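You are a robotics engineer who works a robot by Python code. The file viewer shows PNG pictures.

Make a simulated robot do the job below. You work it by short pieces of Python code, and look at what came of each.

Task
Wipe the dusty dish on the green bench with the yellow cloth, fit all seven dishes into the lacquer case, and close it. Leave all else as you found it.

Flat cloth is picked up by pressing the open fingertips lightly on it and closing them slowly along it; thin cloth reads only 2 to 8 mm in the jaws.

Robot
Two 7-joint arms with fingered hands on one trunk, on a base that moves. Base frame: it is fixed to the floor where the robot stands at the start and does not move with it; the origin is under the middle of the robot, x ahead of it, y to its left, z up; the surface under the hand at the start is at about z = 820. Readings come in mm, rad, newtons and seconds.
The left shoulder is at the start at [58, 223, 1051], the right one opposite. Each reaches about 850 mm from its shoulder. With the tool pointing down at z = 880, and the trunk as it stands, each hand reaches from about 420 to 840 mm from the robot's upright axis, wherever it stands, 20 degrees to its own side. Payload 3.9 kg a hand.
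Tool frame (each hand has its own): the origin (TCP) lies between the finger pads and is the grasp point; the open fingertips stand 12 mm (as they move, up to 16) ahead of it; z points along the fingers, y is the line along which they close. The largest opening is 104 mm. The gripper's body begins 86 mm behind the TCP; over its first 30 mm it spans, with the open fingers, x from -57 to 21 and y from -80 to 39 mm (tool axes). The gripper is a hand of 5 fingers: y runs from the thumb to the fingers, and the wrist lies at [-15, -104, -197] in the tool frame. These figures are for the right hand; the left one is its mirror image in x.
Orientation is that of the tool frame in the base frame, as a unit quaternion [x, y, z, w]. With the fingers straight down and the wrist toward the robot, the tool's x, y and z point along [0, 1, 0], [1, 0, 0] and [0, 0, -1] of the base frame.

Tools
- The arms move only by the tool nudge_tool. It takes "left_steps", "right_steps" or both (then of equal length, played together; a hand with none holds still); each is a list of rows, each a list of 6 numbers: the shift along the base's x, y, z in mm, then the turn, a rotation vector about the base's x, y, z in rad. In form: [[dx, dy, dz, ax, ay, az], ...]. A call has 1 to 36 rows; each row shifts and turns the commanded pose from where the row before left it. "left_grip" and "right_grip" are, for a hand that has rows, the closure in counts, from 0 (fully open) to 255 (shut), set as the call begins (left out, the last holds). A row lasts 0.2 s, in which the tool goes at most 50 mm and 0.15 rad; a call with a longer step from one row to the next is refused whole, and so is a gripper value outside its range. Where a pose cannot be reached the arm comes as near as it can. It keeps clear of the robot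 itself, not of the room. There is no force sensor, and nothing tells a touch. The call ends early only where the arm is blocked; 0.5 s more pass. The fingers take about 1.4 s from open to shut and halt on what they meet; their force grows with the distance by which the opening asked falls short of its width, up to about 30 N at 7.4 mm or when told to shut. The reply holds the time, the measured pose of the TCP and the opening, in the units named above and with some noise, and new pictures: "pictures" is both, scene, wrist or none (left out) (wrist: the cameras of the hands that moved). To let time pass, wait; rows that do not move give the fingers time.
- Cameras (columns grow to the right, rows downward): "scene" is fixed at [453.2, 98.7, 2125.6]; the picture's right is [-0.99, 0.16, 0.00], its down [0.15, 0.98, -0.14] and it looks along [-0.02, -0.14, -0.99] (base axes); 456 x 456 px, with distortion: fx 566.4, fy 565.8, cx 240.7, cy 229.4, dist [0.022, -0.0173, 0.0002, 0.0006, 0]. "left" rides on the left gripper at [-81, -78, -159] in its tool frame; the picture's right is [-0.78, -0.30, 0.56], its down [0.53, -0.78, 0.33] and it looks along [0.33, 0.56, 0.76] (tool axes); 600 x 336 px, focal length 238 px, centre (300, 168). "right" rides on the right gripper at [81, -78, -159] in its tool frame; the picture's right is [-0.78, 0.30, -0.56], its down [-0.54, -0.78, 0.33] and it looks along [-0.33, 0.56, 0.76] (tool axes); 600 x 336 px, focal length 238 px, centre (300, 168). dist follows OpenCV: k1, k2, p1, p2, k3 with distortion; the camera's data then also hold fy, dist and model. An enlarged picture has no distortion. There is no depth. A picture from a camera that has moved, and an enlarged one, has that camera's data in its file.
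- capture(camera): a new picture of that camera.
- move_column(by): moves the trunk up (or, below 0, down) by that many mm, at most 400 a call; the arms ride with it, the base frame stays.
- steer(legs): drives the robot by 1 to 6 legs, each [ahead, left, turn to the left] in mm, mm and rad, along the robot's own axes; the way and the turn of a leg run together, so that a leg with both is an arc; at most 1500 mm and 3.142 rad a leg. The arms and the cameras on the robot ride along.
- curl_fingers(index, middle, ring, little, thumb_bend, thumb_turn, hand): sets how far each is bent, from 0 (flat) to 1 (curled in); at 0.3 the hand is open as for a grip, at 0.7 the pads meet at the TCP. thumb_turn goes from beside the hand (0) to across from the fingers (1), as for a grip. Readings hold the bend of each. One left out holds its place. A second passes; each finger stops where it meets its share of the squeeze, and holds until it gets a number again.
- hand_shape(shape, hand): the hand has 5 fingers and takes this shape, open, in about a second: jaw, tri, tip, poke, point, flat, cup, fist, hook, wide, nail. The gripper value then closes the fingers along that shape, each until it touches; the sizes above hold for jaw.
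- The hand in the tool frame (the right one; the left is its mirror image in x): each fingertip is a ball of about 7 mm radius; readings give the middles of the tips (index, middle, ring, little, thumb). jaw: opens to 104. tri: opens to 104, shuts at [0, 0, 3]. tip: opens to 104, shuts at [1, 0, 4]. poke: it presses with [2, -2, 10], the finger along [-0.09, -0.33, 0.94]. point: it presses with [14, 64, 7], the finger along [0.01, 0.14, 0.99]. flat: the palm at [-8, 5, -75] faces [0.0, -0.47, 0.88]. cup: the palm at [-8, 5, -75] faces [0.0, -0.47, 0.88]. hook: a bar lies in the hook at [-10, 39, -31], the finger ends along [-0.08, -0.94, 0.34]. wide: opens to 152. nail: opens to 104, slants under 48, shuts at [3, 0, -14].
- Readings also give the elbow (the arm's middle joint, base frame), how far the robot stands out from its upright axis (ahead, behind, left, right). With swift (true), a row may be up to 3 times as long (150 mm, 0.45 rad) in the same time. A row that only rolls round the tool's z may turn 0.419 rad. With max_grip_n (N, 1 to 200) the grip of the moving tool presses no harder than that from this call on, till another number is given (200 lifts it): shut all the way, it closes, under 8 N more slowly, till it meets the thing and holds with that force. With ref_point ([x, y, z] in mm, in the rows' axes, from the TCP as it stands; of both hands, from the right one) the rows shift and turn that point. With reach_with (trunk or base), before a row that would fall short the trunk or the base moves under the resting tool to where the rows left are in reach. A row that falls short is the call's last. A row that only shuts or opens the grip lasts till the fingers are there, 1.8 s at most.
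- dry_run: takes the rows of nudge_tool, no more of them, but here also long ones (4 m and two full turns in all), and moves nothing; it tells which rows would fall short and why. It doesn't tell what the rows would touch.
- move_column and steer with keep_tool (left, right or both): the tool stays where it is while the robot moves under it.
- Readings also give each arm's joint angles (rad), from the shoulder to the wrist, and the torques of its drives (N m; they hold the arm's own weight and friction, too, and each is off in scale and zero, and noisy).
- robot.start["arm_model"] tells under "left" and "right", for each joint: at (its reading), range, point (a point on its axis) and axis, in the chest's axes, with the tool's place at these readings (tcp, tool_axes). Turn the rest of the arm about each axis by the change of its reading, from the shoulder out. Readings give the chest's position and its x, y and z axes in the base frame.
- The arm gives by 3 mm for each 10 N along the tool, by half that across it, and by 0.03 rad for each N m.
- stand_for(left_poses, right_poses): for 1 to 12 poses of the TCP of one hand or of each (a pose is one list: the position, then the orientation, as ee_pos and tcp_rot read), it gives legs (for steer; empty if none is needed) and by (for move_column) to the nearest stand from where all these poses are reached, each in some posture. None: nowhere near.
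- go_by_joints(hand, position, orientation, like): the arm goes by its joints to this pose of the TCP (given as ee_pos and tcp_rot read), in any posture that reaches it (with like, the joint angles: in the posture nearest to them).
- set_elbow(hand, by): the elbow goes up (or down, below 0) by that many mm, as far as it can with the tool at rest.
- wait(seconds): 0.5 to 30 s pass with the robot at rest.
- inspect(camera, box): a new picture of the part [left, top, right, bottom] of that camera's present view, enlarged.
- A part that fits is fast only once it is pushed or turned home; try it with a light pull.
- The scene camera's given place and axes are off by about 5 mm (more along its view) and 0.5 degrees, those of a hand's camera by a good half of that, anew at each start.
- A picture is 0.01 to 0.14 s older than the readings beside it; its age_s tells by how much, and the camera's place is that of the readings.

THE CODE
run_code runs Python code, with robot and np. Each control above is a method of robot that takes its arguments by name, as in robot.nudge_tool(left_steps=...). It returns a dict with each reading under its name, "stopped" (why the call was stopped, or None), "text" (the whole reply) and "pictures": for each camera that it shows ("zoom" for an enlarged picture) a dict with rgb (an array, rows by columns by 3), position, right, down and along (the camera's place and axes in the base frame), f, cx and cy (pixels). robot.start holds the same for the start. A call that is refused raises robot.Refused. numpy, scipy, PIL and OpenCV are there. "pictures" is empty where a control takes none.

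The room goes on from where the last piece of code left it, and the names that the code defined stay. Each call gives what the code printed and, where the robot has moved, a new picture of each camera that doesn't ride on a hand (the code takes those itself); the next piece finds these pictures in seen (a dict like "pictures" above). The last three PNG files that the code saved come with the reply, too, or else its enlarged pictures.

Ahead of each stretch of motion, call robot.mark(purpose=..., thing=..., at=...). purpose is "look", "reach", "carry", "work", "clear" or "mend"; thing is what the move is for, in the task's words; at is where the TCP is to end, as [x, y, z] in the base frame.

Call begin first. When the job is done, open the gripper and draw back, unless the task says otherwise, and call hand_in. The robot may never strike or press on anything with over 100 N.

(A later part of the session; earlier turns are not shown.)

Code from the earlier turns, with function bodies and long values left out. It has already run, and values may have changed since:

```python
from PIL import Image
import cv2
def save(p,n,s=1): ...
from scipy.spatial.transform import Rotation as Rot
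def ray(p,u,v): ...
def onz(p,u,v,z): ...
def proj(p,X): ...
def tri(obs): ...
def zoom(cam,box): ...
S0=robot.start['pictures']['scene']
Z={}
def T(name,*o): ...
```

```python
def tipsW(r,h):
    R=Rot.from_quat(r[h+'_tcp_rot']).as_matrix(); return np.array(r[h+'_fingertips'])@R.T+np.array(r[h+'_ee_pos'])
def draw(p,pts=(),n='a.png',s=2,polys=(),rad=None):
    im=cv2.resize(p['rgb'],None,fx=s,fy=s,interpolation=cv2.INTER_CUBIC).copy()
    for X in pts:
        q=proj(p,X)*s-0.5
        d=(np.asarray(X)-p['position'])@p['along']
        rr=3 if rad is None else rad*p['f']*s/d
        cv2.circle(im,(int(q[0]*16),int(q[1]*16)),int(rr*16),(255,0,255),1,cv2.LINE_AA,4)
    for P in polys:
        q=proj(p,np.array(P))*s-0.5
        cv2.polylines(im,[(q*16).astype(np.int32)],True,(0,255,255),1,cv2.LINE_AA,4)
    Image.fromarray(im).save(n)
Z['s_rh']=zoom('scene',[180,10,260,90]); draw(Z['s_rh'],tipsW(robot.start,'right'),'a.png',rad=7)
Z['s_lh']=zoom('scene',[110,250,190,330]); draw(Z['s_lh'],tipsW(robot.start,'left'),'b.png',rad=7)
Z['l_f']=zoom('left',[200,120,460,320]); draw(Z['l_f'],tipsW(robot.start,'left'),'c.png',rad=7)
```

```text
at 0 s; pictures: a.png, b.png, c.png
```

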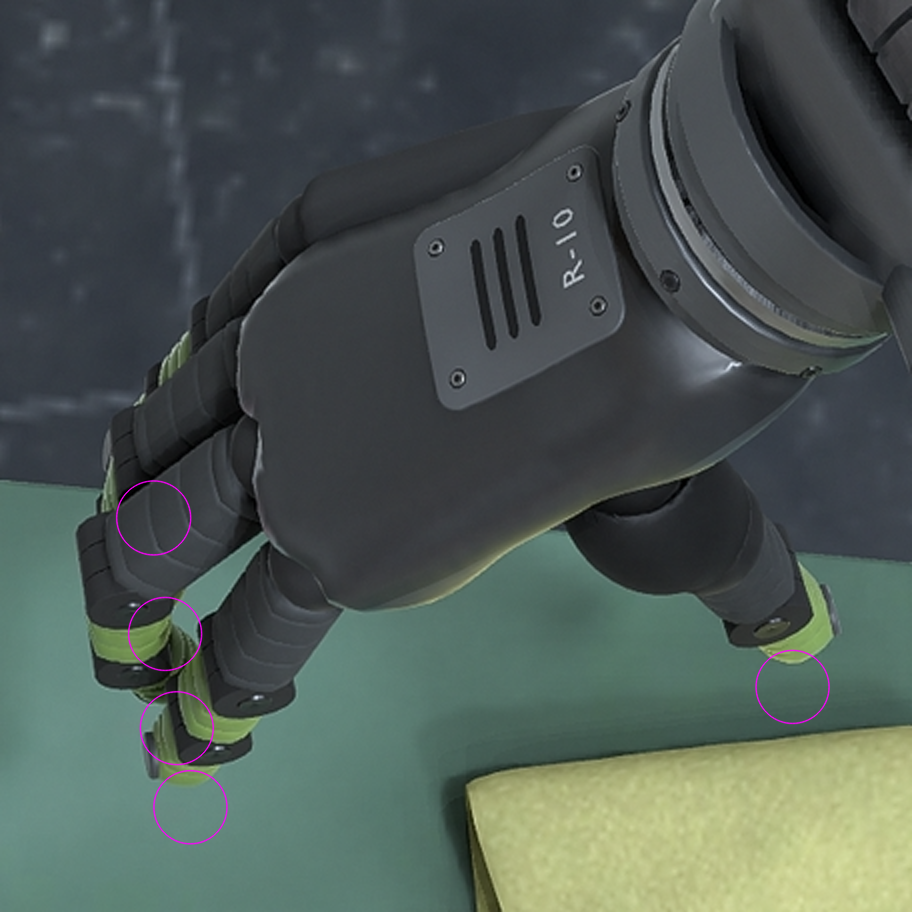

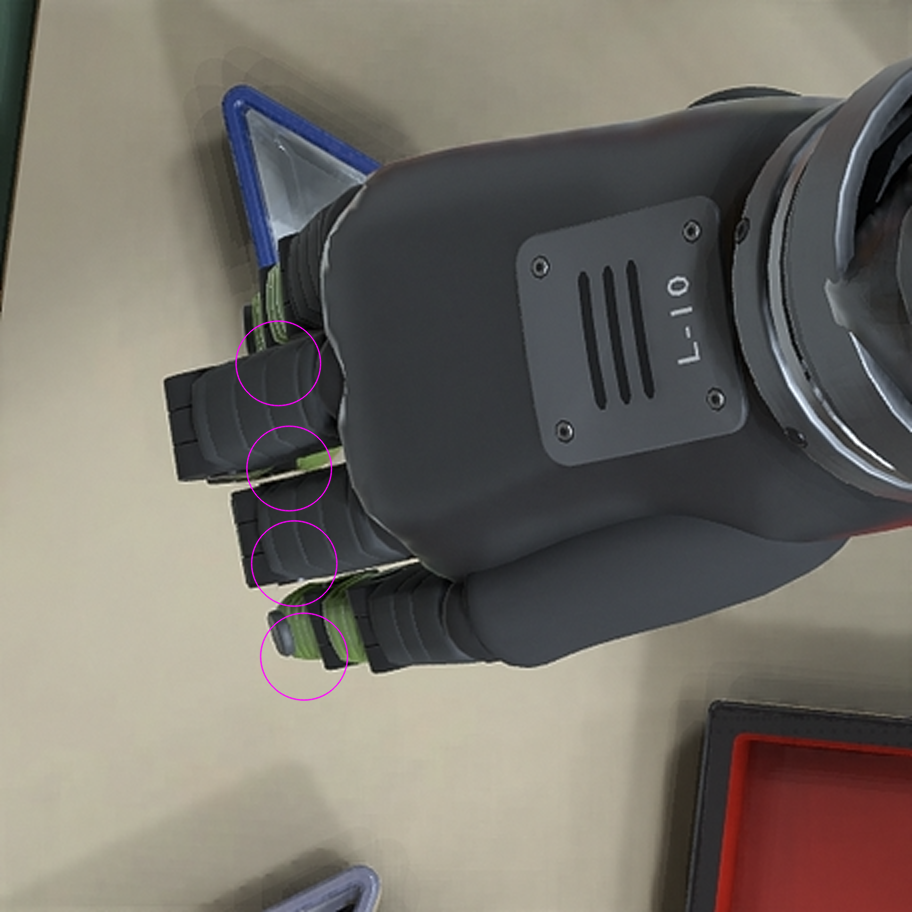

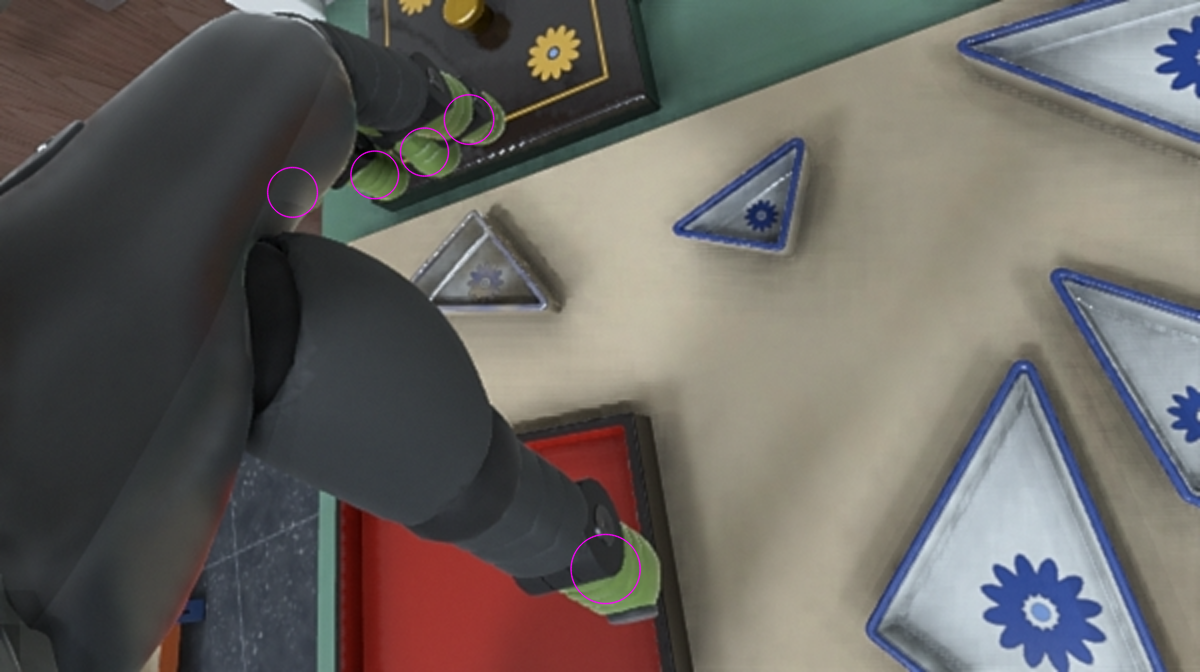

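```python
Z['l_f1']=zoom('left',[230,130,330,186]); draw(Z['l_f1'],tipsW(robot.start,'left'),'a.png',rad=7)
Z['r_f1']=zoom('right',[270,130,370,186]); draw(Z['r_f1'],tipsW(robot.start,'right'),'b.png',rad=7)
Z['r_f2']=zoom('right',[230,255,330,311]); draw(Z['r_f2'],tipsW(robot.start,'right'),'c.png',rad=7)
for i in range(4):
    r=robot.capture(camera='left'); print({k:(np.round(v,4).tolist()) for k,v in r['pictures']['left'].items() if k in('position','along')}, r.get('left_ee_pos'), r.get('left_tcp_rot'))
print(r.keys())
```

```text
{'position': [505.6, -61.2, 1217.8], 'along': [0.5551, 0.3352, -0.7613]} None None
{'position': [505.6, -61.2, 1217.8], 'along': [0.5551, 0.3352, -0.7613]} None None
{'position': [505.6, -61.2, 1217.8], 'along': [0.5551, 0.3352, -0.7613]} None None
{'position': [505.6, -61.2, 1217.8], 'along': [0.5551, 0.3352, -0.7613]} None None
dict_keys(['stopped', 'text', 'taken', 'pictures'])
at 0 s; pictures: a.png, b.png, c.png
```

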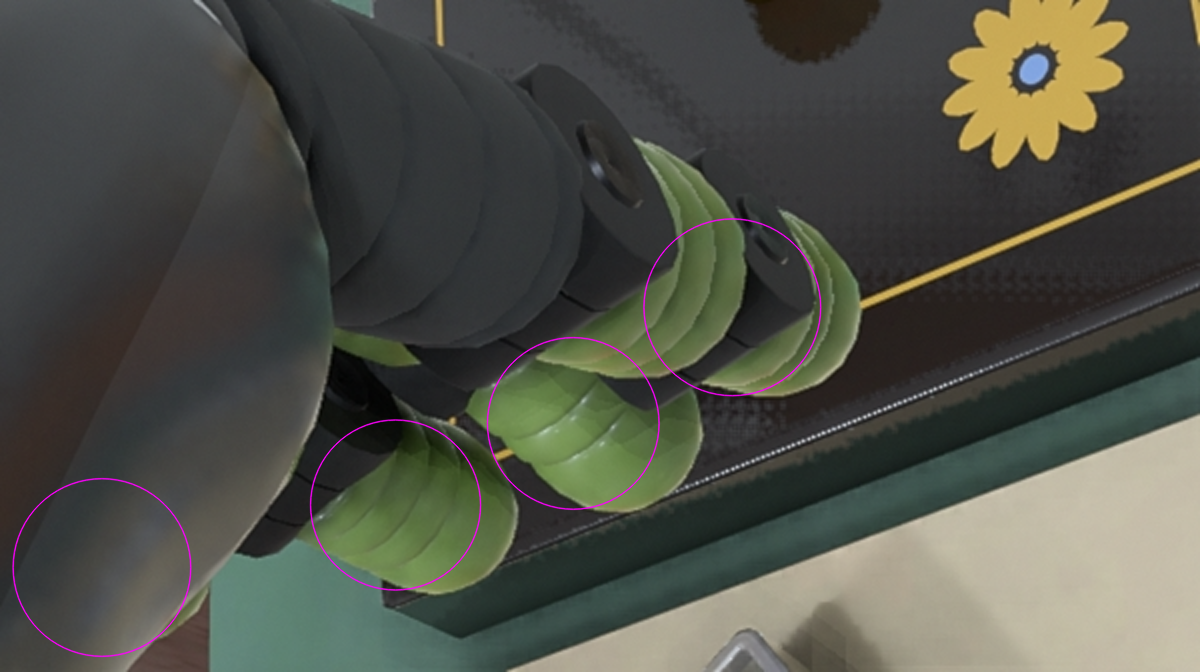

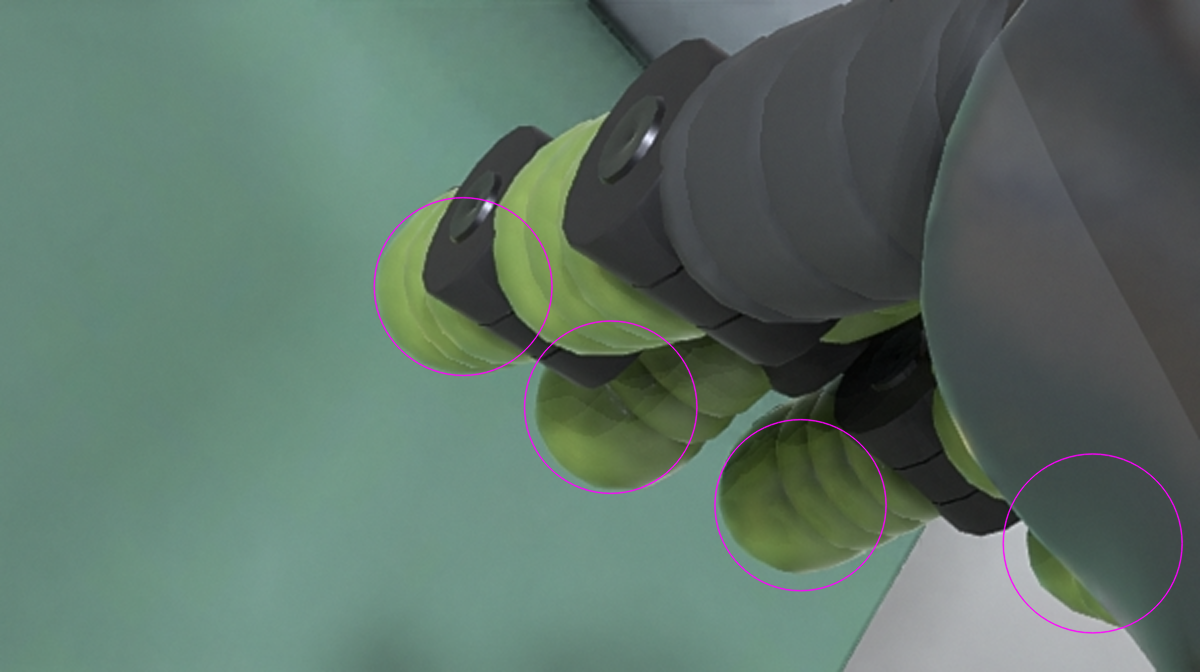

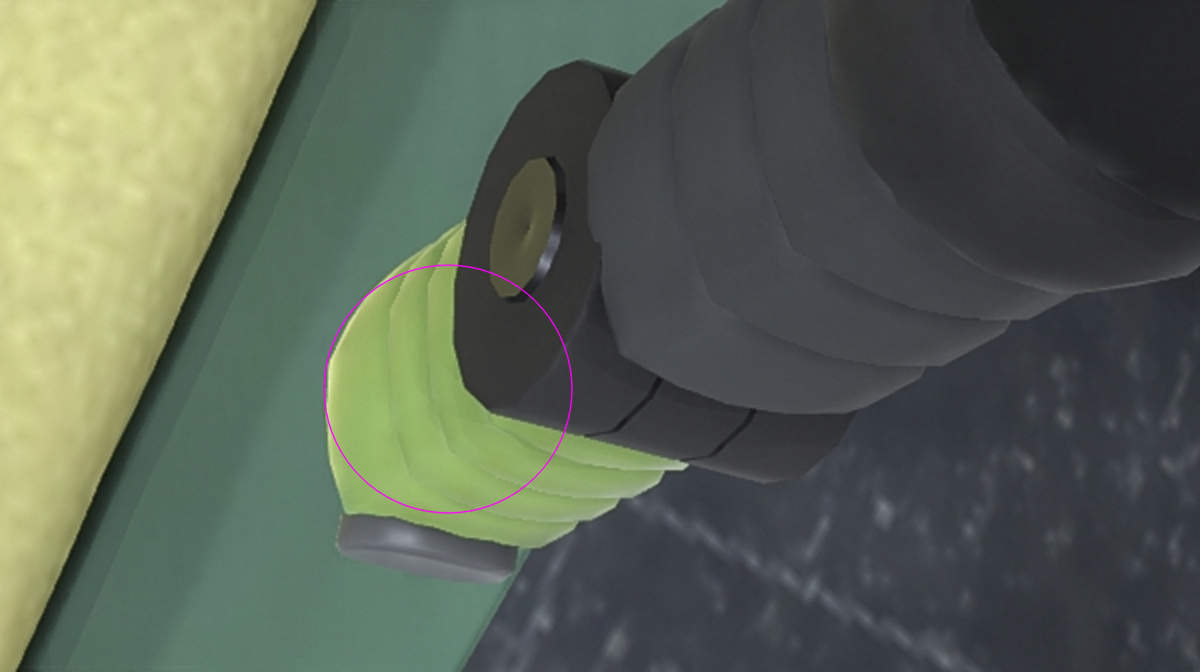

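```python
from scipy.optimize import least_squares
OBS=[]; KNOWN={}
def O(name,*o,sig=1.0):
    for k,u,v in o: OBS.append((name,k,u/2,v/2,sig))
O('Afl',('s_A',365,485),('l_A',678,400),('r_A',806,68))
O('A0',('s_A',591,510),('l_A',812,600),('r_A',630,38),sig=1.5)
O('A1',('s_A',304,107),('l_A',1177,103),('r_A',1068,220),sig=1.5)
O('A2',('s_A',170,797),('l_A',232,383),sig=1.5)
O('S10',('s_B',114,331),('r_A',518,177),sig=1.5)
O('S11',('s_B',218,165),('r_A',590,370),sig=1.5)
O('S12',('s_B',287,431),('r_A',205,156),sig=1.5)
O('board',('s_A',168,24),('r_A',1165,290),sig=1.5)
O('P0',('s_A',642,849),('l_B',587,57),sig=1.5)
O('P2',('s_B',398,551),('l_B',1085,490),sig=1.5)
O('P1',('s_B',260,712),('l_B',764,357),sig=1.5)
O('B1',('s_B',52,816),('l_B',537,184),sig=1.5)
O('M0',('s_dust',265,398),('l_dust',506,222),sig=1.5)
O('M1',('s_dust',643,211),('l_dust',757,553),sig=1.5)
O('Mfl',('s_dust',478,454),('l_dust',549,470))
O('Cin',('s_case',163,95),('l_case',702,136),sig=1.5)
O('Cout',('s_case',144,71),('l_case',719,112),sig=1.5)
O('knob',('s_lid',333,468),('l_lid',405,296),sig=1.5)
O('fl1',('s_lid',209,272),('l_lid',507,187))
O('fl2',('s_lid',553,306),('l_lid',533,363))
O('fl3',('s_lid',157,625),('l_lid',341,276))
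O('lidc2',('s_lid',63,79),('l_lid',591,59),sig=2)
O('cl1',('s_cloth',358,822),('r_cloth',401,78),sig=1.5)
O('cl2',('s_cloth',698,764),('r_cloth',147,371),sig=2)
O('cl3',('s_cloth',668,555),('r_cloth',365,458),sig=2)
O('cl4',('s_cloth',314,636),('r_cloth',562,136),sig=2)
tl=tipsW(robot.start,'left'); tr=tipsW(robot.start,'right')
for i in range(5): KNOWN['tl%d'%i]=tl[i]; KNOWN['tr%d'%i]=tr[i]
O('tl0',('l_f1',772,309),sig=4);O('tl1',('l_f1',620,428),sig=4);O('tl2',('l_f1',434,511),sig=4);O('tl4',('l_f',622,577),sig=3)
O('tr0',('r_f1',464,286),sig=4);O('tr1',('r_f1',618,405),sig=4);O('tr2',('r_f1',802,492),sig=4);O('tr4',('r_f2',449,395),sig=8)
O('tr4',('s_rh',795,625),sig=3);O('tr0',('s_rh',186,748),sig=3);O('tl3',('s_lh',310,620),sig=4)
CAL={'s':np.zeros(6),'l':np.zeros(6),'r':np.zeros(6)}
def corr(p,c,cal=None):
    x=(cal or CAL)[c]; B=np.stack([p['right'],p['down'],p['along']],1)
    u,_,vt=np.linalg.svd(B); B=u@vt
    B2=B@Rot.from_rotvec(x[3:]).as_matrix(); q=dict(p)
    q['position']=p['position']+B@x[:3]; q['right'],q['down'],q['along']=B2.T; return q
def C(k): return corr(Z[k],k[0])
PTS={}
GROUPS={'rim':['A0','A1','A2','S10','S11','S12','P0','P1','P2','B1','M0','M1'],'flo':['Afl','Mfl'],'lidtop':['fl1','fl2','fl3'],'caserim':['Cin','Cout']}
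def BA():
    names=sorted({o[0] for o in OBS if o[0] not in KNOWN})
    x0=[CAL['s'],CAL['l'],CAL['r']]
    for n in names:
        if n in PTS: x0.append(PTS[n])
        else:
            o=[o for o in OBS if o[0]==n][0]; x0.append(onz(C(o[1]),o[2],o[3],850))
    def un(x):
        return {'s':x[:6],'l':x[6:12],'r':x[12:18]},{**KNOWN,**{n:x[18+3*i:21+3*i] for i,n in enumerate(names)}}
    keys={o[1] for o in OBS}
    def f(x):
        cal,P=un(x); cc={k:corr(Z[k],k[0],cal) for k in keys}; r=[]
        for n,k,u,v,s in OBS: r+=list((proj(cc[k],P[n])-[u,v])/s)
        r+=list(cal['s']/[4,4,8,.007,.007,.007])+list(cal['l']/[2.5,2.5,3,.004,.004,.004])+list(cal['r']/[2.5,2.5,3,.004,.004,.004])
        for g in GROUPS.values():
            zz=np.array([P[n][2] for n in g if n in P]); r+=list((zz-zz.mean())/0.3)
        return np.array(r)
    s=least_squares(f,np.concatenate(x0),x_scale=np.r_[[1,1,1,.001,.001,.001]*3,np.ones(3*len(names))],loss='soft_l1',f_scale=2)
    cal,P=un(s.x); CAL.update(cal); PTS.update(P)
    cov=np.linalg.inv(s.jac.T@s.jac); sd=np.sqrt(np.diag(cov))
    for i,c in enumerate('slr'): print(c,CAL[c][:3],CAL[c][3:]*1000,'sd',sd[6*i:6*i+3],sd[6*i+3:6*i+6]*1000)
    print('rms',np.sqrt(np.mean(s.fun**2)),[(OBS[i][:2],s.fun[2*i:2*i+2]) for i in range(len(OBS)) if np.abs(s.fun[2*i:2*i+2]).max()>2])
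    return {n:(P[n],sd[18+3*i:21+3*i]) for i,n in enumerate(names)}
for n,v in BA().items(): print(n,*v)
```

```text
s [ 0.4 -0.5  4. ] [-8.1 -1.8  5.3] sd [3.3 3.4 2.7] [2.8 2.7 1.8]
l [-3.3 -0.6  1.5] [-1.7 -0.1  1.8] sd [0.7 0.8 1. ] [3.1 2.6 1.7]
r [-0.2  0.4  0.2] [1.  0.  3.4] sd [0.8 0.8 1. ] [3.2 3.2 2.7]
rms 0.38471464104802056 []
A0 [ 577.9 -175.9  853.3] [0.9 0.6 1.6]
A1 [ 629.1 -278.1  853.2] [1.  0.8 1.5]
A2 [ 680.6 -125.9  853.2] [1.2 0.7 1.6]
Afl [ 630.6 -193.5  833.8] [1.  0.6 1.7]
B1 [554.7 -68.3 853.2] [0.9 0.8 1.6]
Cin [603.7  92.5 851.4] [1.2 1.2 2.5]
Cout [607.5  85.4 851.4] [1.2 1.2 2.5]
M0 [752.6 131.2 853.2] [1.4 1.2 1.6]
M1 [678.5 109.2 853.2] [1.2 1.1 1.6]
Mfl [719.3 148.5 833.9] [1.3 1.2 1.7]
P0 [578.4 -97.5 853.2] [0.9 0.7 1.6]
P1 [500.  -86.5 853.2] [0.8 0.7 1.6]
P2 [ 459.4 -120.5  853.2] [0.8 0.7 1.6]
S10 [ 521.5 -187.6  853.2] [0.9 0.7 1.6]
S11 [ 488.9 -226.1  853.2] [0.9 0.7 1.6]
S12 [ 482.1 -155.1  853.2] [0.8 0.8 1.6]
board [ 661.4 -310.3  827.5] [1.3 0.9 2.2]
cl1 [ 407.4 -281.7  819.3] [0.8 0.8 2.8]
cl2 [ 326.7 -282.   821.6] [0.9 0.9 3.6]
cl3 [ 325.9 -329.5  832. ] [0.9 1.1 4.9]
cl4 [ 410.5 -324.1  830.1] [1.  1.1 3.8]
fl1 [926.1  20.7 841.4] [2.  1.1 2.3]
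fl2 [827.2  46.8 841.4] [1.7 1.1 2.3]
fl3 [952.4 119.7 841.4] [2.2 1.4 2.3]
knob [889.9  83.2 860.7] [2.2 1.3 3.3]
lidc2 [964.6 -43.2 836.4] [3.  1.4 4.5]
at 0 s; pictures: none, as the robot has not moved
```

```python
def topview(ps,x0,x1,y0,y1,z,res=0.5):
    # image: up = +x, left = +y
    xs=np.arange(x1,x0,-res)-res/2; ys=np.arange(y1,y0,-res)-res/2
    X=np.stack([*np.meshgrid(xs,ys,indexing='ij'),np.full((len(xs),len(ys)),z)],-1)
    out=np.zeros((len(xs),len(ys),3),np.uint8)
    for p in ps:
        q=(proj(p,X)-0.5).astype(np.float32); h,w=p['rgb'].shape[:2]
        m=(q[...,0]>0)&(q[...,0]<w-1)&(q[...,1]>0)&(q[...,1]<h-1)&((X-p['position'])@p['along']>0)
        im=cv2.remap(p['rgb'],q[...,0],q[...,1],cv2.INTER_CUBIC); out[m]=im[m]
    return out
def tv(ps,x0,x1,y0,y1,z,n,res=0.5,grid=50,polys=(),pts=()):
    im=topview(ps,x0,x1,y0,y1,z,res).copy()
    f=lambda P:np.stack([(y1-np.asarray(P)[...,1])/res-0.5,(x1-np.asarray(P)[...,0])/res-0.5],-1)
    if grid:
        for x in np.arange(np.ceil(x0/grid)*grid,x1,grid):
            for y in np.arange(np.ceil(y0/grid)*grid,y1,grid):
                q=f([x,y]); cv2.drawMarker(im,(int(round(q[0])),int(round(q[1]))),(255,255,255),cv2.MARKER_CROSS,7,1)
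            cv2.putText(im,'%d'%x,(2,int(f([x,0])[1])),0,0.45,(255,255,0),1,cv2.LINE_AA)
        for y in np.arange(np.ceil(y0/grid)*grid,y1,grid): cv2.putText(im,'%d'%y,(int(f([0,y])[0]),12),0,0.45,(255,255,0),1,cv2.LINE_AA)
    for P in polys: cv2.polylines(im,[(f(P)*16).astype(np.int32)],True,(0,255,255),1,cv2.LINE_AA,4)
    for P in pts:
        q=f(P); cv2.circle(im,(int(q[0]*16),int(q[1]*16)),int(7/res*16),(255,0,255),1,cv2.LINE_AA,4)
    Image.fromarray(im).save(n)
def mosaic(box,step=100):
    ps=[]
    for u in range(box[0],box[2],step-6):
        for v in range(box[1],box[3],step-6):
            u_=min(u,456-step);v_=min(v,456-step)
            ps.append(corr(zoom('scene',[u_,v_,u_+step,v_+step]),'s'))
    return ps
MS0=mosaic([0,40,320,440],120)
tv(MS0,250,1000,-480,380,853,'a.png',res=0.75)
AM=robot.start['arm_model']
def fk(h,q,ch=None):
    m=AM[h]; R=np.eye(3); t=np.zeros(3); pts=[]
    for i in range(7):
        a=np.array(m['axis'][i]);a/=np.linalg.norm(a); p=np.array(m['point'][i]); Ri=Rot.from_rotvec(a*(q[i]-m['at'][i])).as_matrix()
        pts.append(R@p+t); t=t+R@(p-Ri@p); R=R@Ri
    P=R@np.array(m['tcp'])+t; Rt=R@np.array(m['tool_axes']).T
    if ch is not None:
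        cp,cR=ch; return cR@P+cp,cR@Rt,np.array(pts)@cR.T+cp
    return P,Rt,np.array(pts)
def chest(r): return np.array(r['chest position']),np.array(r['chest axes']).T
for h in('left','right'): print(fk(h,robot.start[h+'_joint angles'],chest(robot.start)))
```

```text
(array([ 581.9,   22.8, 1058.6]), array([[-0.,  1.,  0.],
       [ 1.,  0., -0.],
       [-0.,  0., -1.]]), array([[  57.8,  153.2, 1050.2],
       [  57.8,  222.7, 1050.2],
       [ 155.1,  235.7, 1049.7],
       [ 384.5,  251.2, 1061.6],
       [ 427.4,  186.1, 1122.5],
       [ 477.4,   37.8, 1255.8],
       [ 510.5,   37.8, 1211.9]]))
(array([ 411. , -410. ,  953.9]), array([[ 0.,  1.,  0.],
       [ 1., -0., -0.],
       [-0.,  0., -1.]]), array([[  57.8, -153.9, 1050.2],
       [  57.7, -223.4, 1050.1],
       [  40.8, -312.3, 1088.3],
       [  21.1, -522.7, 1179.5],
       [ 117.7, -502.8, 1175.7],
       [ 306.4, -424.9, 1151.1],
       [ 339.5, -424.9, 1107.1]]))
at 0 s; pictures: a.png
```

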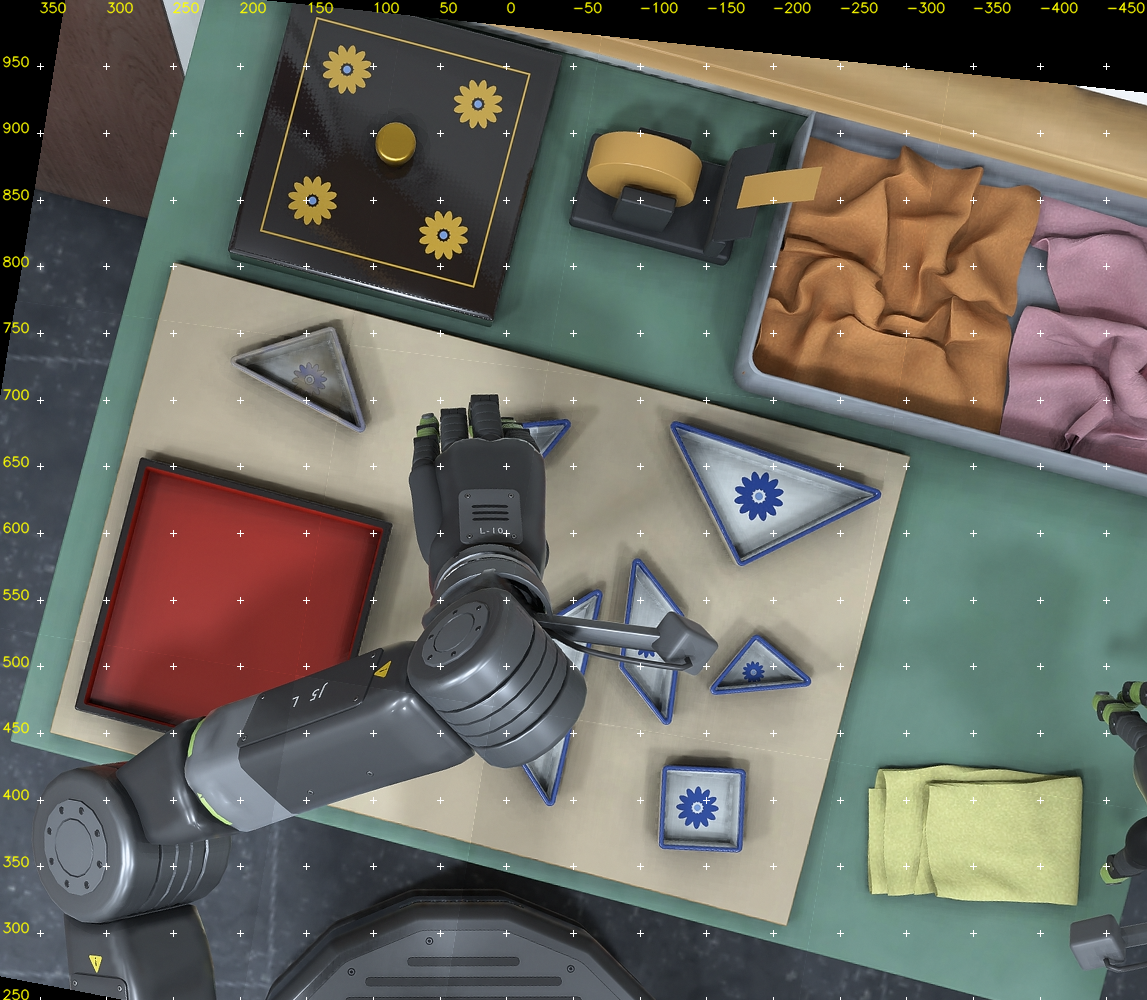

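```python
from scipy.ndimage import map_coordinates
a_=45.; q2=np.sqrt(2)
def triP(h): # hyp along y, apex +x, origin at centroid ; CCW: apex, +y end, -y end
    return np.array([[h*2/3,0],[-h/3,h],[-h/3,-h]])
SH={'L':triP(90),'M':triP(45*q2),'S':triP(45),'Q':np.array([[1,-1],[1,1],[-1,1],[-1,-1]])*45/q2,
    'P':np.array([[0,0],[2,0],[3,1],[1,1]])*45.-[67.5,22.5]}
def R2(t): return np.array([[np.cos(t),-np.sin(t)],[np.sin(t),np.cos(t)]])
def inset(P,d):
    n=len(P); out=[]
    for i in range(n):
        e1=P[i]-P[i-1]; e2=P[(i+1)%n]-P[i]; e1=e1/np.linalg.norm(e1); e2=e2/np.linalg.norm(e2)
        n1=np.array([-e1[1],e1[0]]); n2=np.array([-e2[1],e2[0]])
        out.append(P[i]+np.linalg.solve(np.array([n1,n2]),[d,d]))
    return np.array(out)
def poly(sh,pose,d=0): return inset(SH[sh],d)@R2(pose[2]).T+pose[:2]
def P3(P,z): return np.c_[P,np.full(len(P),z)]
def blue(im): 
    im=im.astype(float); return (im[...,2]-im[...,0])/(im.sum(-1)/3+30)
def sample(ps,X,fn):
    out=np.full(X.shape[:-1],np.nan)
    for p in ps:
        q=proj(p,X)-0.5; h,w=p['rgb'].shape[:2]
        m=(q[...,0]>1)&(q[...,0]<w-2)&(q[...,1]>1)&(q[...,1]<h-2)
        if m.any(): out[m]=map_coordinates(fn(p['rgb']),[q[...,1][m],q[...,0][m]],order=1)
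    return out
def edges(ps,P,z,fn=blue,thr=0.45,W=7):
    # blue band crossing along each side: returns (side, point, inward normal, outer offset, inner offset)
    res=[]; n=len(P); ts=np.arange(-W,W+.01,0.1)
    for i in range(n):
        a,b=P[i],P[(i+1)%n]; L=np.linalg.norm(b-a); e=(b-a)/L; nn=np.array([-e[1],e[0]])
        ss=np.arange(8,L-8,2.); X=a+ss[:,None,None]*e+ts[None,:,None]*nn
        V=sample(ps,np.concatenate([X,np.full(X.shape[:-1]+(1,),z)],-1),fn)
        for s,v in zip(ss,V):
            if np.isnan(v).any() or v.max()<thr*1.3: continue
            k=np.argmax(v); t=max(thr,v[k]*0.5); lo=k; hi=k
            while lo>0 and v[lo]>t: lo-=1
            while hi<len(ts)-1 and v[hi]>t: hi+=1
            if lo==0 or hi==len(ts)-1: continue
            res.append((i,a+s*e,nn,ts[lo]+.05,ts[hi]-.05))
    return res
def from3(p0,p1,p2):
    c=(np.array(p0)+p1+p2)/3; m=(np.array(p1)+p2)/2; d=np.array(p0)-m; return np.array([c[0],c[1],np.arctan2(d[1],d[0])])
ZR=853.2
D={'A':('L',from3(PTS['A0'][:2],PTS['A1'][:2],PTS['A2'][:2])),'S1':('S',from3(PTS['S10'][:2],PTS['S11'][:2],PTS['S12'][:2])),
   'Q':('Q',np.array([394.,-147,np.radians(-1)])),'P':('P',np.array([519,-109,np.radians(-8)]))}
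def fitdish(ps,sh,pose,z,free=False,d0=3.3,verbose=True):
    pose=np.array(pose,float); d=d0
    for it in range(3):
        E=edges(ps,poly(sh,pose,d),z,W=7 if it<2 else 5.5)
        pts=np.array([p+nn*(lo+hi)/2 for i,p,nn,lo,hi in E]); si=np.array([e[0] for e in E])
        def f(x):
            P=poly(sh,x[:3],x[3] if free else d0); e=np.roll(P,-1,0)-P; e/=np.linalg.norm(e,axis=1)[:,None]; N=np.c_[-e[:,1],e[:,0]]
            return ((pts-P[si])*N[si]).sum(1)
        s=least_squares(f,np.r_[pose,d],loss='soft_l1',f_scale=0.3); pose=s.x[:3]; d=s.x[3] if free else d0
    if verbose: print(sh,pose[:2],'ang %.1f'%np.degrees(pose[2]),'d %.2f'%d,'rms %.2f'%np.sqrt(np.mean(s.fun**2)),'n',np.bincount(si),'w',[round(float(np.median([e[4]-e[3] for e in E if e[0]==i])),1) for i in set(si)])
    return pose
for k,(sh,po) in list(D.items()): D[k]=(sh,fitdish(MS0,sh,po,ZR,free=True))
s2=[onz(C('l_lid'),u/2,v/2,ZR)[:2] for u,v in[(860,638),(883,494),(716,615)]]; print(s2)
D['S2']=('S',fitdish([C('l_lid')],'S',from3(*s2),ZR,free=True))
b=[onz(C('l_B'),333/2,541/2,ZR)[:2],PTS['B1'][:2],np.array([398,-32.])]
D['B']=('L',fitdish([C('l_B')],'L',from3(*b),ZR,free=True))
m2=onz(C('s_dust'),442/2,776/2,ZR)[:2]; print(m2)
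D['M']=('M',from3(PTS['M0'][:2],PTS['M1'][:2],m2)); print(D['M'][1][:2],np.degrees(D['M'][1][2]))
for nm,c in(('in',[(163,95),(85,801),(783,872)]),('out',[(144,71),(61,822),(802,896)])):
    c=np.array([onz(C('s_case'),u/2,v/2,851.4)[:2] for u,v in c]); print(nm,c,np.linalg.norm(np.diff(c,axis=0),axis=1),np.degrees(np.arctan2(*np.diff(c,axis=0).T[::-1])),(c[0]+c[2])/2)
c=np.array([onz(C('s_lid'),u/2,v/2,840)[:2] for u,v in[(63,79),(760,146),(666,861)]]);print('lid',c,np.linalg.norm(np.diff(c,axis=0),axis=1),np.degrees(np.arctan2(*np.diff(c,axis=0).T[::-1])),(c[0]+c[2])/2)
tv(MS0,330,790,-310,340,ZR,'a.png',res=0.5,polys=[poly(s,p,1.0) for s,p in D.values()])
```

```text
L [ 630.3 -193.7] ang 161.2 d 2.33 rms 0.12 n [52 77 51] w [2.8, 3.5, 2.4]
S [ 496.3 -189.4] ang 5.2 d 2.42 rms 0.08 n [20 32 20] w [2.9, 2.8, 3.4]
Q [ 393.4 -146.7] ang -2.7 d 2.27 rms 0.14 n [22 22 22 22] w [3.0, 2.7, 2.6, 3.0]
P [ 519.  -108.9] ang -7.0 d 2.45 rms 0.13 n [17 21 24 21] w [3.3, 3.0, 2.8, 2.2]
[array([642.8, -14.8]), array([681.9, -45. ]), array([675.4,  23.4])]
S [668.2 -11.4] ang -174.9 d 2.72 rms 0.12 n [20 29 20] w [2.6, 3.9, 2.3]
L [483.  -25.3] ang 77.1 d 2.19 rms 0.07 n [11 54 52] w [1.9, 2.9, 2.9]
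[729.3 203.6]
[720.2 148. ] -27.362870169639592
in [[603.3  92.5]
 [650.1 270.4]
 [472.4 317.4]] [183.9 183.8] [ 75.3 165.2] [537.9 205. ]
out [[607.4  85.4]
 [657.1 274.6]
 [468.5 324.2]] [195.6 195. ] [ 75.3 165.3] [538.  204.8]
lid [[963.2 -43.1]
 [761.3   9.8]
 [814.6 210.1]] [208.7 207.2] [165.3  75.1] [888.9  83.5]
at 0 s; pictures: a.png
```

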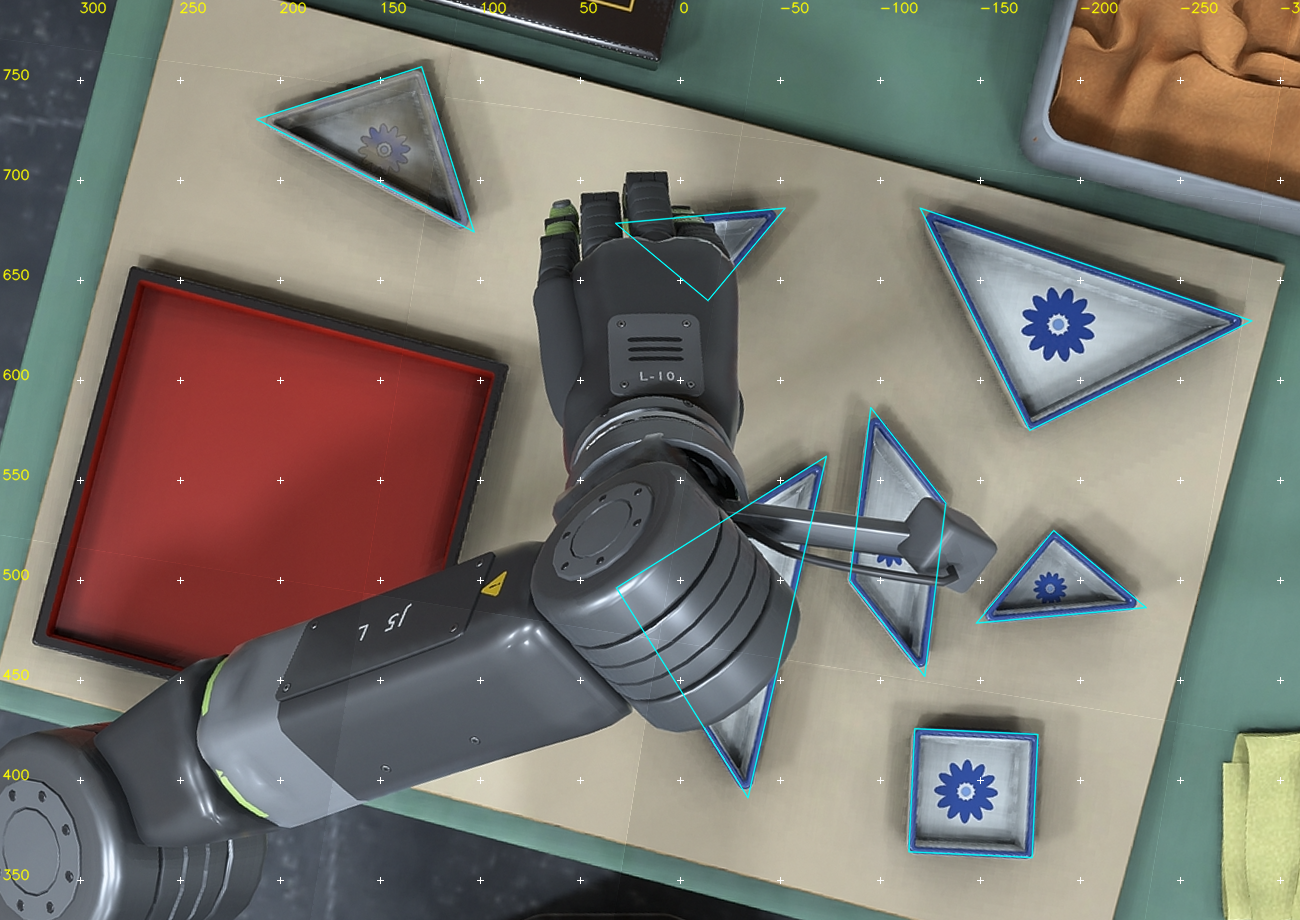

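```python
R0m=np.array([[0,1,0],[1,0,0],[0,0,-1.]])
def ORI(yaw,pitch=0,roll=0):
    # yaw deg about base z; pitch>0 leans the body back over the thumb (toward -y tool); roll>0 leans the body toward +x tool
    return Rot.from_euler('z',yaw,degrees=True).as_matrix()@Rot.from_euler('y',-pitch,degrees=True).as_matrix()@Rot.from_euler('x',-roll,degrees=True).as_matrix()@R0m
def quat(R): return Rot.from_matrix(R).as_quat().tolist()
def fkJ(h,q,ch):
    m=AM[h]; R=np.eye(3); t=np.zeros(3); pts=[]; ax=[]
    for i in range(7):
        a=np.array(m['axis'][i]);a/=np.linalg.norm(a); p=np.array(m['point'][i]); th=q[i]-m['at'][i]
        K=np.array([[0,-a[2],a[1]],[a[2],0,-a[0]],[-a[1],a[0],0]]); Ri=np.eye(3)+np.sin(th)*K+(1-np.cos(th))*K@K
        pts.append(R@p+t); ax.append(R@a); t=t+R@(p-Ri@p); R=R@Ri
    cp,cR=ch; P=cR@(R@np.array(m['tcp'])+t)+cp; Rt=cR@R@np.array(m['tool_axes']).T
    pts=np.array(pts)@cR.T+cp; ax=np.array(ax)@cR.T
    return P,Rt,pts,np.r_[np.cross(ax,P-pts).T/300,ax.T]
def ik(h,P,R,ch,q0,it=60):
    rg=np.array(AM[h]['range']); q=np.array(q0,float); mid=rg.mean(1); hw=(rg[:,1]-rg[:,0])/2
    for _ in range(it):
        p,r,pts,J=fkJ(h,q,ch); e=np.r_[(P-p)/300,Rot.from_matrix(R@r.T).as_rotvec()]
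        Ji=J.T@np.linalg.inv(J@J.T+1e-3*np.eye(6)); u=(q-mid)/hw
        dq=Ji@e-(np.eye(7)-Ji@J)@(0.15*u**5)*(_<it-10)
        q=np.clip(q+dq*min(1,0.3/(np.abs(dq).max()+1e-9)),rg[:,0]+.02,rg[:,1]-.02)
    p,r,pts,J=fkJ(h,q,ch); err=np.linalg.norm(P-p)+300*np.linalg.norm(Rot.from_matrix(R@r.T).as_rotvec())
    return q,err,pts
ch0=chest(robot.start)
def chAt(dx,dy,turn=0,dz=0,ch=ch0):
    Rz=Rot.from_euler('z',turn,degrees=True).as_matrix(); return Rz@ch[0]+[dx,dy,dz],Rz@ch[1]
def yawrange(h,P,ch,pitch=0,roll=0):
    qs=robot.start['right_joint angles'] if h=='right' else [0.585,2.009,-0.335,2.15,1.662,-0.866,0.522]
    c=30 if h=='right' else -30
    q,e,_=ik(h,np.array(P),ORI(c,pitch,roll),ch,qs,100); ok=[]
    for sg in(1,-1):
        qq=q
        for y in range(c,c+sg*181,sg*15):
            qq,e,_=ik(h,np.array(P),ORI(y,pitch,roll),ch,qq,25)
            if e<3: ok.append(y)
    return (min(ok),max(ok),len(set(ok))) if ok else None
for st in[(0,0,0),(60,130,0),(80,150,-14)]:
    ch=chAt(*st); print(st)
    for nm,P in[('M',[720,150,850]),('case',[538,205,860]),('A',[640,-200,850]),('Q',[393,-147,850]),('S2',[668,-11,850]),('cloth',[370,-360,830]),('knob',[889,83,855])]:
        print('  ',nm,yawrange('left',P,ch),yawrange('right',P,ch))
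print(onz(corr(S0,'s'),289,255,250),onz(corr(S0,'s'),289,255,150))
```

```text
(0, 0, 0)
   M None None
   case (-105, 30, 10) None
   A None (0, 45, 4)
   Q None (-15, 165, 13)
   S2 None None
   cloth None (-105, 210, 19)
   knob None None
(60, 130, 0)
   M None None
   case (-105, -30, 6) None
   A None (-75, 75, 11)
   Q None (45, 210, 12)
   S2 None (30, 60, 3)
   cloth None (-105, 135, 17)
   knob None None
(80, 150, -14)
   M (-75, -30, 4) None
   case (-165, 15, 13) None
   A None (-15, 45, 5)
   Q None (-90, 210, 17)
   S2 None None
   cloth None (-135, 135, 17)
   knob None None
[272.7 -41.9 250. ] [263.1 -49.3 150. ]
at 0 s; pictures: none, as the robot has not moved
```

```python
def ik(h,P,R,ch,q0,it=60,w=0.003):
    rg=np.array(AM[h]['range']); mid=rg.mean(1); hw=(rg[:,1]-rg[:,0])/2; q0=np.clip(np.array(q0,float),rg[:,0]+.03,rg[:,1]-.03)
    def f(q):
        p,r,pts,J=fkJ(h,q,ch); return np.r_[(p-P)/300,Rot.from_matrix(r@R.T).as_rotvec(),w*((q-mid)/hw)**3]
    def jac(q):
        return np.r_[fkJ(h,q,ch)[3],np.diag(w*3*((q-mid)/hw)**2/hw)]
    s=least_squares(f,q0,jac,bounds=(rg[:,0]+.02,rg[:,1]-.02),max_nfev=it)
    return s.x,300*np.linalg.norm(s.fun[:6]),fkJ(h,s.x,ch)[2]
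np.set_printoptions(precision=2,suppress=True)
for h in('left','right'):
    sg=1 if h=='left' else -1
    for P in([720,150*sg,850],[789,287*sg,880],[538,205*sg,860]):
        q,e,pts=ik(h,np.array(P),ORI(0),ch0,robot.start[h+'_joint angles']); print(h,P,q,e,pts[3])
r=robot.dry_run(left_steps=[[136,130,-190,0,0,0]]); print(r['text'])
r=robot.stand_for(left_poses=[[889,83,855]+quat(ORI(-15))]); print(r['text'])
r=robot.stand_for(right_poses=[[720,150,850]+quat(ORI(60))]); print(r['text'])
```

```text
left [720, 150, 850] [ 1.45  0.34 -0.99  1.08  0.73 -1.31  0.59] 0.01814593080627988 [362.97 315.08 972.79]
left [789, 287, 880] [ 1.73  0.17 -0.72  0.14  0.78 -1.02 -0.09] 0.9362720446306169 [ 382.94  264.96 1062.87]
left [538, 205, 860] [ 1.32  0.86 -1.03  1.99  0.87 -1.52  0.97] 0.007484043408801372 [270.01 459.2  968.33]
right [720, -150, 850] [-1.13  2.55  1.12  1.41  1.28 -0.8   1.01] 58.54281028392156 [ 331.05 -392.21 1117.32]
right [789, -287, 880] [-1.13  2.55  1.06  1.    1.67 -0.71  0.46] 55.17523881984303 [ 331.04 -392.7  1116.14]
right [538, -205, 860] [-0.81  2.36  0.84  2.    1.15 -0.9   1.38] 0.0035844364210491975 [ 266.56 -444.04 1174.28]
every row is in reach
left fingertips at the last pose, as now bent (base frame): [[776.0, 146.0, 866.0], [777.0, 163.0, 865.0], [778.0, 180.0, 869.0], [775.0, 195.0, 888.0], [659.0, 152.0, 867.0]]
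legs: [[75.0, 75.0, 0.0], [0.0, 0.0, -1.047]]
by: 0.0
legs: [[75.0, 75.0, 0.0], [0.0, 0.0, 0.262]]
by: -100.0
at 0 s; pictures: scene
```

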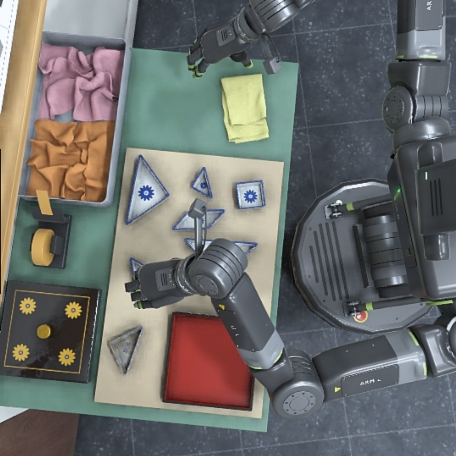

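```python
QN=np.array([1.35,0.6,-1.0,1.6,0.8,-1.4,0.8])
def yawrange(h,P,ch,pitch=0,roll=0):
    c=30 if h=='right' else -30
    q,e,_=ik(h,np.array(P),ORI(c,pitch,roll),ch,QN,60); ok=[]
    for sg in(1,-1):
        qq=q
        for y in range(c,c+sg*181,sg*15):
            qq,e,_=ik(h,np.array(P),ORI(y,pitch,roll),ch,qq,20)
            if e<1.5: ok.append(y)
            elif abs(y-c)>60: break
    return (min(ok),max(ok)) if ok else None
for st in[(0,0,0),(60,120,0),(70,150,-14),(60,100,-14),(90,200,-14)]:
    ch=chAt(*st); print(st)
    for nm,P in[('M',[720,150,850]),('case',[538,205,860]),('A',[640,-200,850]),('B',[483,-25,850]),('Q',[393,-147,850]),('S2',[668,-11,850]),('cloth',[370,-360,830]),('knob',[889,83,855])]:
        print('  ',nm,yawrange('left',P,ch),yawrange('right',P,ch))
```

```text
(0, 0, 0)
   M (-60, 60) None
   case (-195, 135) (0, 105)
   A (-45, -30) (-105, 105)
   B (-210, 105) (-120, 210)
   Q (-195, 45) (-105, 210)
   S2 (-75, 60) (-60, 75)
   cloth None (-105, 210)
   knob None None
(60, 120, 0)
   M (-90, 75) (-45, 75)
   case (-210, 120) (-90, 180)
   A None (-150, 135)
   B (-180, 45) (-105, 210)
   Q (-135, -30) (45, 210)
   S2 (-90, 30) (-120, 120)
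   cloth None (-150, 195)
   knob None None
(70, 150, -14)
   M (-120, 105) (-15, 60)
   case (-210, 90) (-45, 150)
   A (-60, -45) (-135, 90)
   B (-210, 75) (-120, 210)
   Q (-165, -15) (15, 210)
   S2 (-120, 60) (-90, 90)
   cloth None (-150, 180)
   knob None None
(60, 100, -14)
   M (-120, 105) (15, 45)
   case (-210, 90) (-15, 120)
   A (-90, 0) (-120, 90)
   B (-210, 90) (-120, 210)
   Q (-195, 15) (-105, 210)
   S2 (-120, 75) (-75, 90)
   cloth None (-135, 195)
   knob None None
(90, 200, -14)
   M (-120, 90) (-45, 75)
   case (-210, 90) (-90, 180)
   A None (-135, 90)
   B (-195, 45) (-120, 210)
   Q (-150, -45) (15, 210)
   S2 (-120, 45) (-120, 105)
   cloth None (-150, 165)
   knob None None
at 0 s; pictures: none, as the robot has not moved
```

```python
from scipy.spatial.transform import Slerp
ST={'r':robot.start}
CMD={h:[np.array(robot.start[h+'_ee_pos']),ORI(0)] for h in('left','right')}
def meas(h,r=None):
    r=r or ST['r']; return np.array(r[h+'_ee_pos']),Rot.from_quat(r[h+'_tcp_rot']).as_matrix()
def upd(r):
    if 'left_ee_pos' in r: ST['r']=r
    return r
def rep(h):
    r=ST['r']; P,R=meas(h)
    print(h,'pos',P,'err',P-CMD[h][0],'rot mrad',1000*Rot.from_matrix(R@CMD[h][1].T).as_rotvec(),'w',r[h+'_grip_width'],'t',r['time_s'],'stop',r['stopped'])
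def plan(h,wps,v=40,w=0.13,blend=25,n=None,ease=True,start=None):
    P0,R0=start or CMD[h]; Ps=[P0];Rs=[R0]
    for P,R in wps: Ps.append(np.array(P,float) if P is not None else Ps[-1]); Rs.append(R if R is not None else Rs[-1])
    Ps=np.array(Ps); rot=Rot.from_matrix(np.array(Rs))
    seg=np.array([max(np.linalg.norm(Ps[i+1]-Ps[i])/v,(rot[i+1]*rot[i].inv()).magnitude()/w,1e-6) for i in range(len(Ps)-1)])
    s=np.r_[0,np.cumsum(seg)]; sl=Slerp(s,rot); L=np.linalg.norm(np.diff(Ps,axis=0),axis=1)+1e-9
    def pos(t):
        p=np.array([np.interp(t,s,Ps[:,k]) for k in range(3)])
        for i in range(1,len(Ps)-1):
            v0=(Ps[i]-Ps[i-1])/seg[i-1]; v1=(Ps[i+1]-Ps[i])/seg[i]
            b=min(seg[i-1]/2,seg[i]/2,blend/max(np.linalg.norm(v0),np.linalg.norm(v1),1e-6))
            if abs(t-s[i])<b: p=p+(v1-v0)*(b-abs(t-s[i]))**2/(4*b)
        return p
    N=int(np.ceil(s[-1]+(1.6 if ease else 0)-1e-6)); N=max(N,n or 1)
    wt=np.ones(N)
    if ease and N>=3:
        wt[0]=0.5; wt[-1]=0.3
        if N>=4: wt[-2]=0.7
    ts=np.minimum(np.cumsum(wt)/wt.sum()*s[-1],s[-1]); rows=[]; pp,pr=P0,Rot.from_matrix(R0)
    for t in ts:
        p=pos(t); r=sl(t); rows.append(np.r_[p-pp,(r*pr.inv()).as_rotvec()].tolist()); pp,pr=p,r
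    return rows,(Ps[-1],Rs[-1])
def run(plans,grip=None,dry=False,quiet=False,**kw):
    N=max(len(p[0]) for p in plans.values()); a={}
    for h,(rows,end) in plans.items(): a[h+'_steps']=rows+[[0.]*6]*(N-len(rows))
    if dry:
        r=robot.dry_run(**a); print(N,'rows:',r['text']); return r
    for h,g in (grip or {}).items(): a[h+'_grip']=int(g)
    r=upd(robot.nudge_tool(**a,**kw))
    for h,(rows,end) in plans.items():
        CMD[h]=list(end)
        if not quiet or r['stopped']: rep(h)
    if r['stopped']: print(r['text'])
    return r
def go(h,wps,grip=None,dry=False,v=40,w=0.13,blend=25,n=None,ease=True,**kw):
    return run({h:plan(h,wps,v,w,blend,n,ease)},None if grip is None else {h:grip},dry,**kw)
def mark(p,t,at): robot.mark(purpose=p,thing=t,at=[round(float(x),1) for x in at])
def cap(c):
    return corr(robot.capture(camera=c)['pictures'][c],c[0])
def zc(c,box): return corr(zoom(c,box),c[0])
for st in[(85,170,0),(90,190,0)]:
    ch=chAt(*st); print(st)
    for nm,P,pi in[('M',[720,150,850],0),('case',[538,205,860],0),('A',[650,-200,850],0),('B',[483,-25,850],0),('Q',[393,-147,850],0),('knob',[889,83,855],15)]:
        print('  ',nm,yawrange('left',P,ch,pi),yawrange('right',P,ch,pi))
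mark('reach','yellow cloth',[368,-358,838])
r=upd(robot.hand_shape(shape='tip',hand='right')); print(r['text'])
save(cap('right'),'a.png',2)
```

```text
(85, 170, 0)
   M (-90, 60) (-75, 105)
   case (-210, 120) (-105, 210)
   A None (-150, 135)
   B (-165, 15) (-105, 210)
   Q (-105, -75) (45, 210)
   knob None (-15, 30)
(90, 190, 0)
   M (-90, 60) (-90, 105)
   case (-210, 120) (-105, 210)
   A None (-150, 120)
   B (-150, 0) (-90, 210)
   Q None (30, 210)
   knob None (-30, 30)
time_s: 0.9
left_ee_pos: [584.4, 20.9, 1057.5]
left_tcp_rot: [0.707, 0.707, 0.0, -0.001]
left_grip_width: 103.6
left_shape: jaw
left_bend: [0.3, 0.3, 0.3, 0.3, 0.3, 0.97]
left_fingertips: [[-5.9, 58.6, 3.1], [11.5, 59.2, 3.9], [27.3, 59.6, -0.5], [43.2, 56.7, -18.6], [-0.2, -59.3, 2.3]]
left_joint angles: [1.733, 0.131, -0.855, 1.426, 0.78, -1.951, 0.89]
left_joint torques: [16.94, -0.08, 4.51, 1.4, -0.7, 0.44, 0.13]
left_elbow: [382.6, 251.6, 1060.5]
right_ee_pos: [412.4, -411.4, 951.1]
right_tcp_rot: [0.707, 0.707, 0.0, -0.001]
right_grip_width: 103.1
right_shape: tip
right_bend: [0.31, 0.9, 0.94, 0.92, 0.3, 0.97]
right_fingertips: [[1.1, 57.5, 2.5], [-9.2, -2.8, -43.0], [-24.2, -7.5, -53.2], [-36.8, -8.8, -54.9], [0.3, -58.9, 2.3]]
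right_joint angles: [0.583, 2.007, -0.333, 2.15, 1.662, -0.866, 0.522]
right_joint torques: [4.57, 10.01, 5.97, -2.82, -0.22, 0.62, -0.04]
right_elbow: [21.0, -523.6, 1182.3]
trunk travel left (down, up): [-175.0, 216.0]
robot x, y, heading: [2.7, -4.5, -0.005]
stands out: [660.0, 424.0, 324.0, 601.0]
chest position: [19.7, -2.3, 1056.3]
chest axes: [[0.9858, 0.0003, -0.1679], [0.0, 1.0, 0.0019], [0.1679, -0.0019, 0.9858]]
at 1 s; pictures: scene, a.png
```

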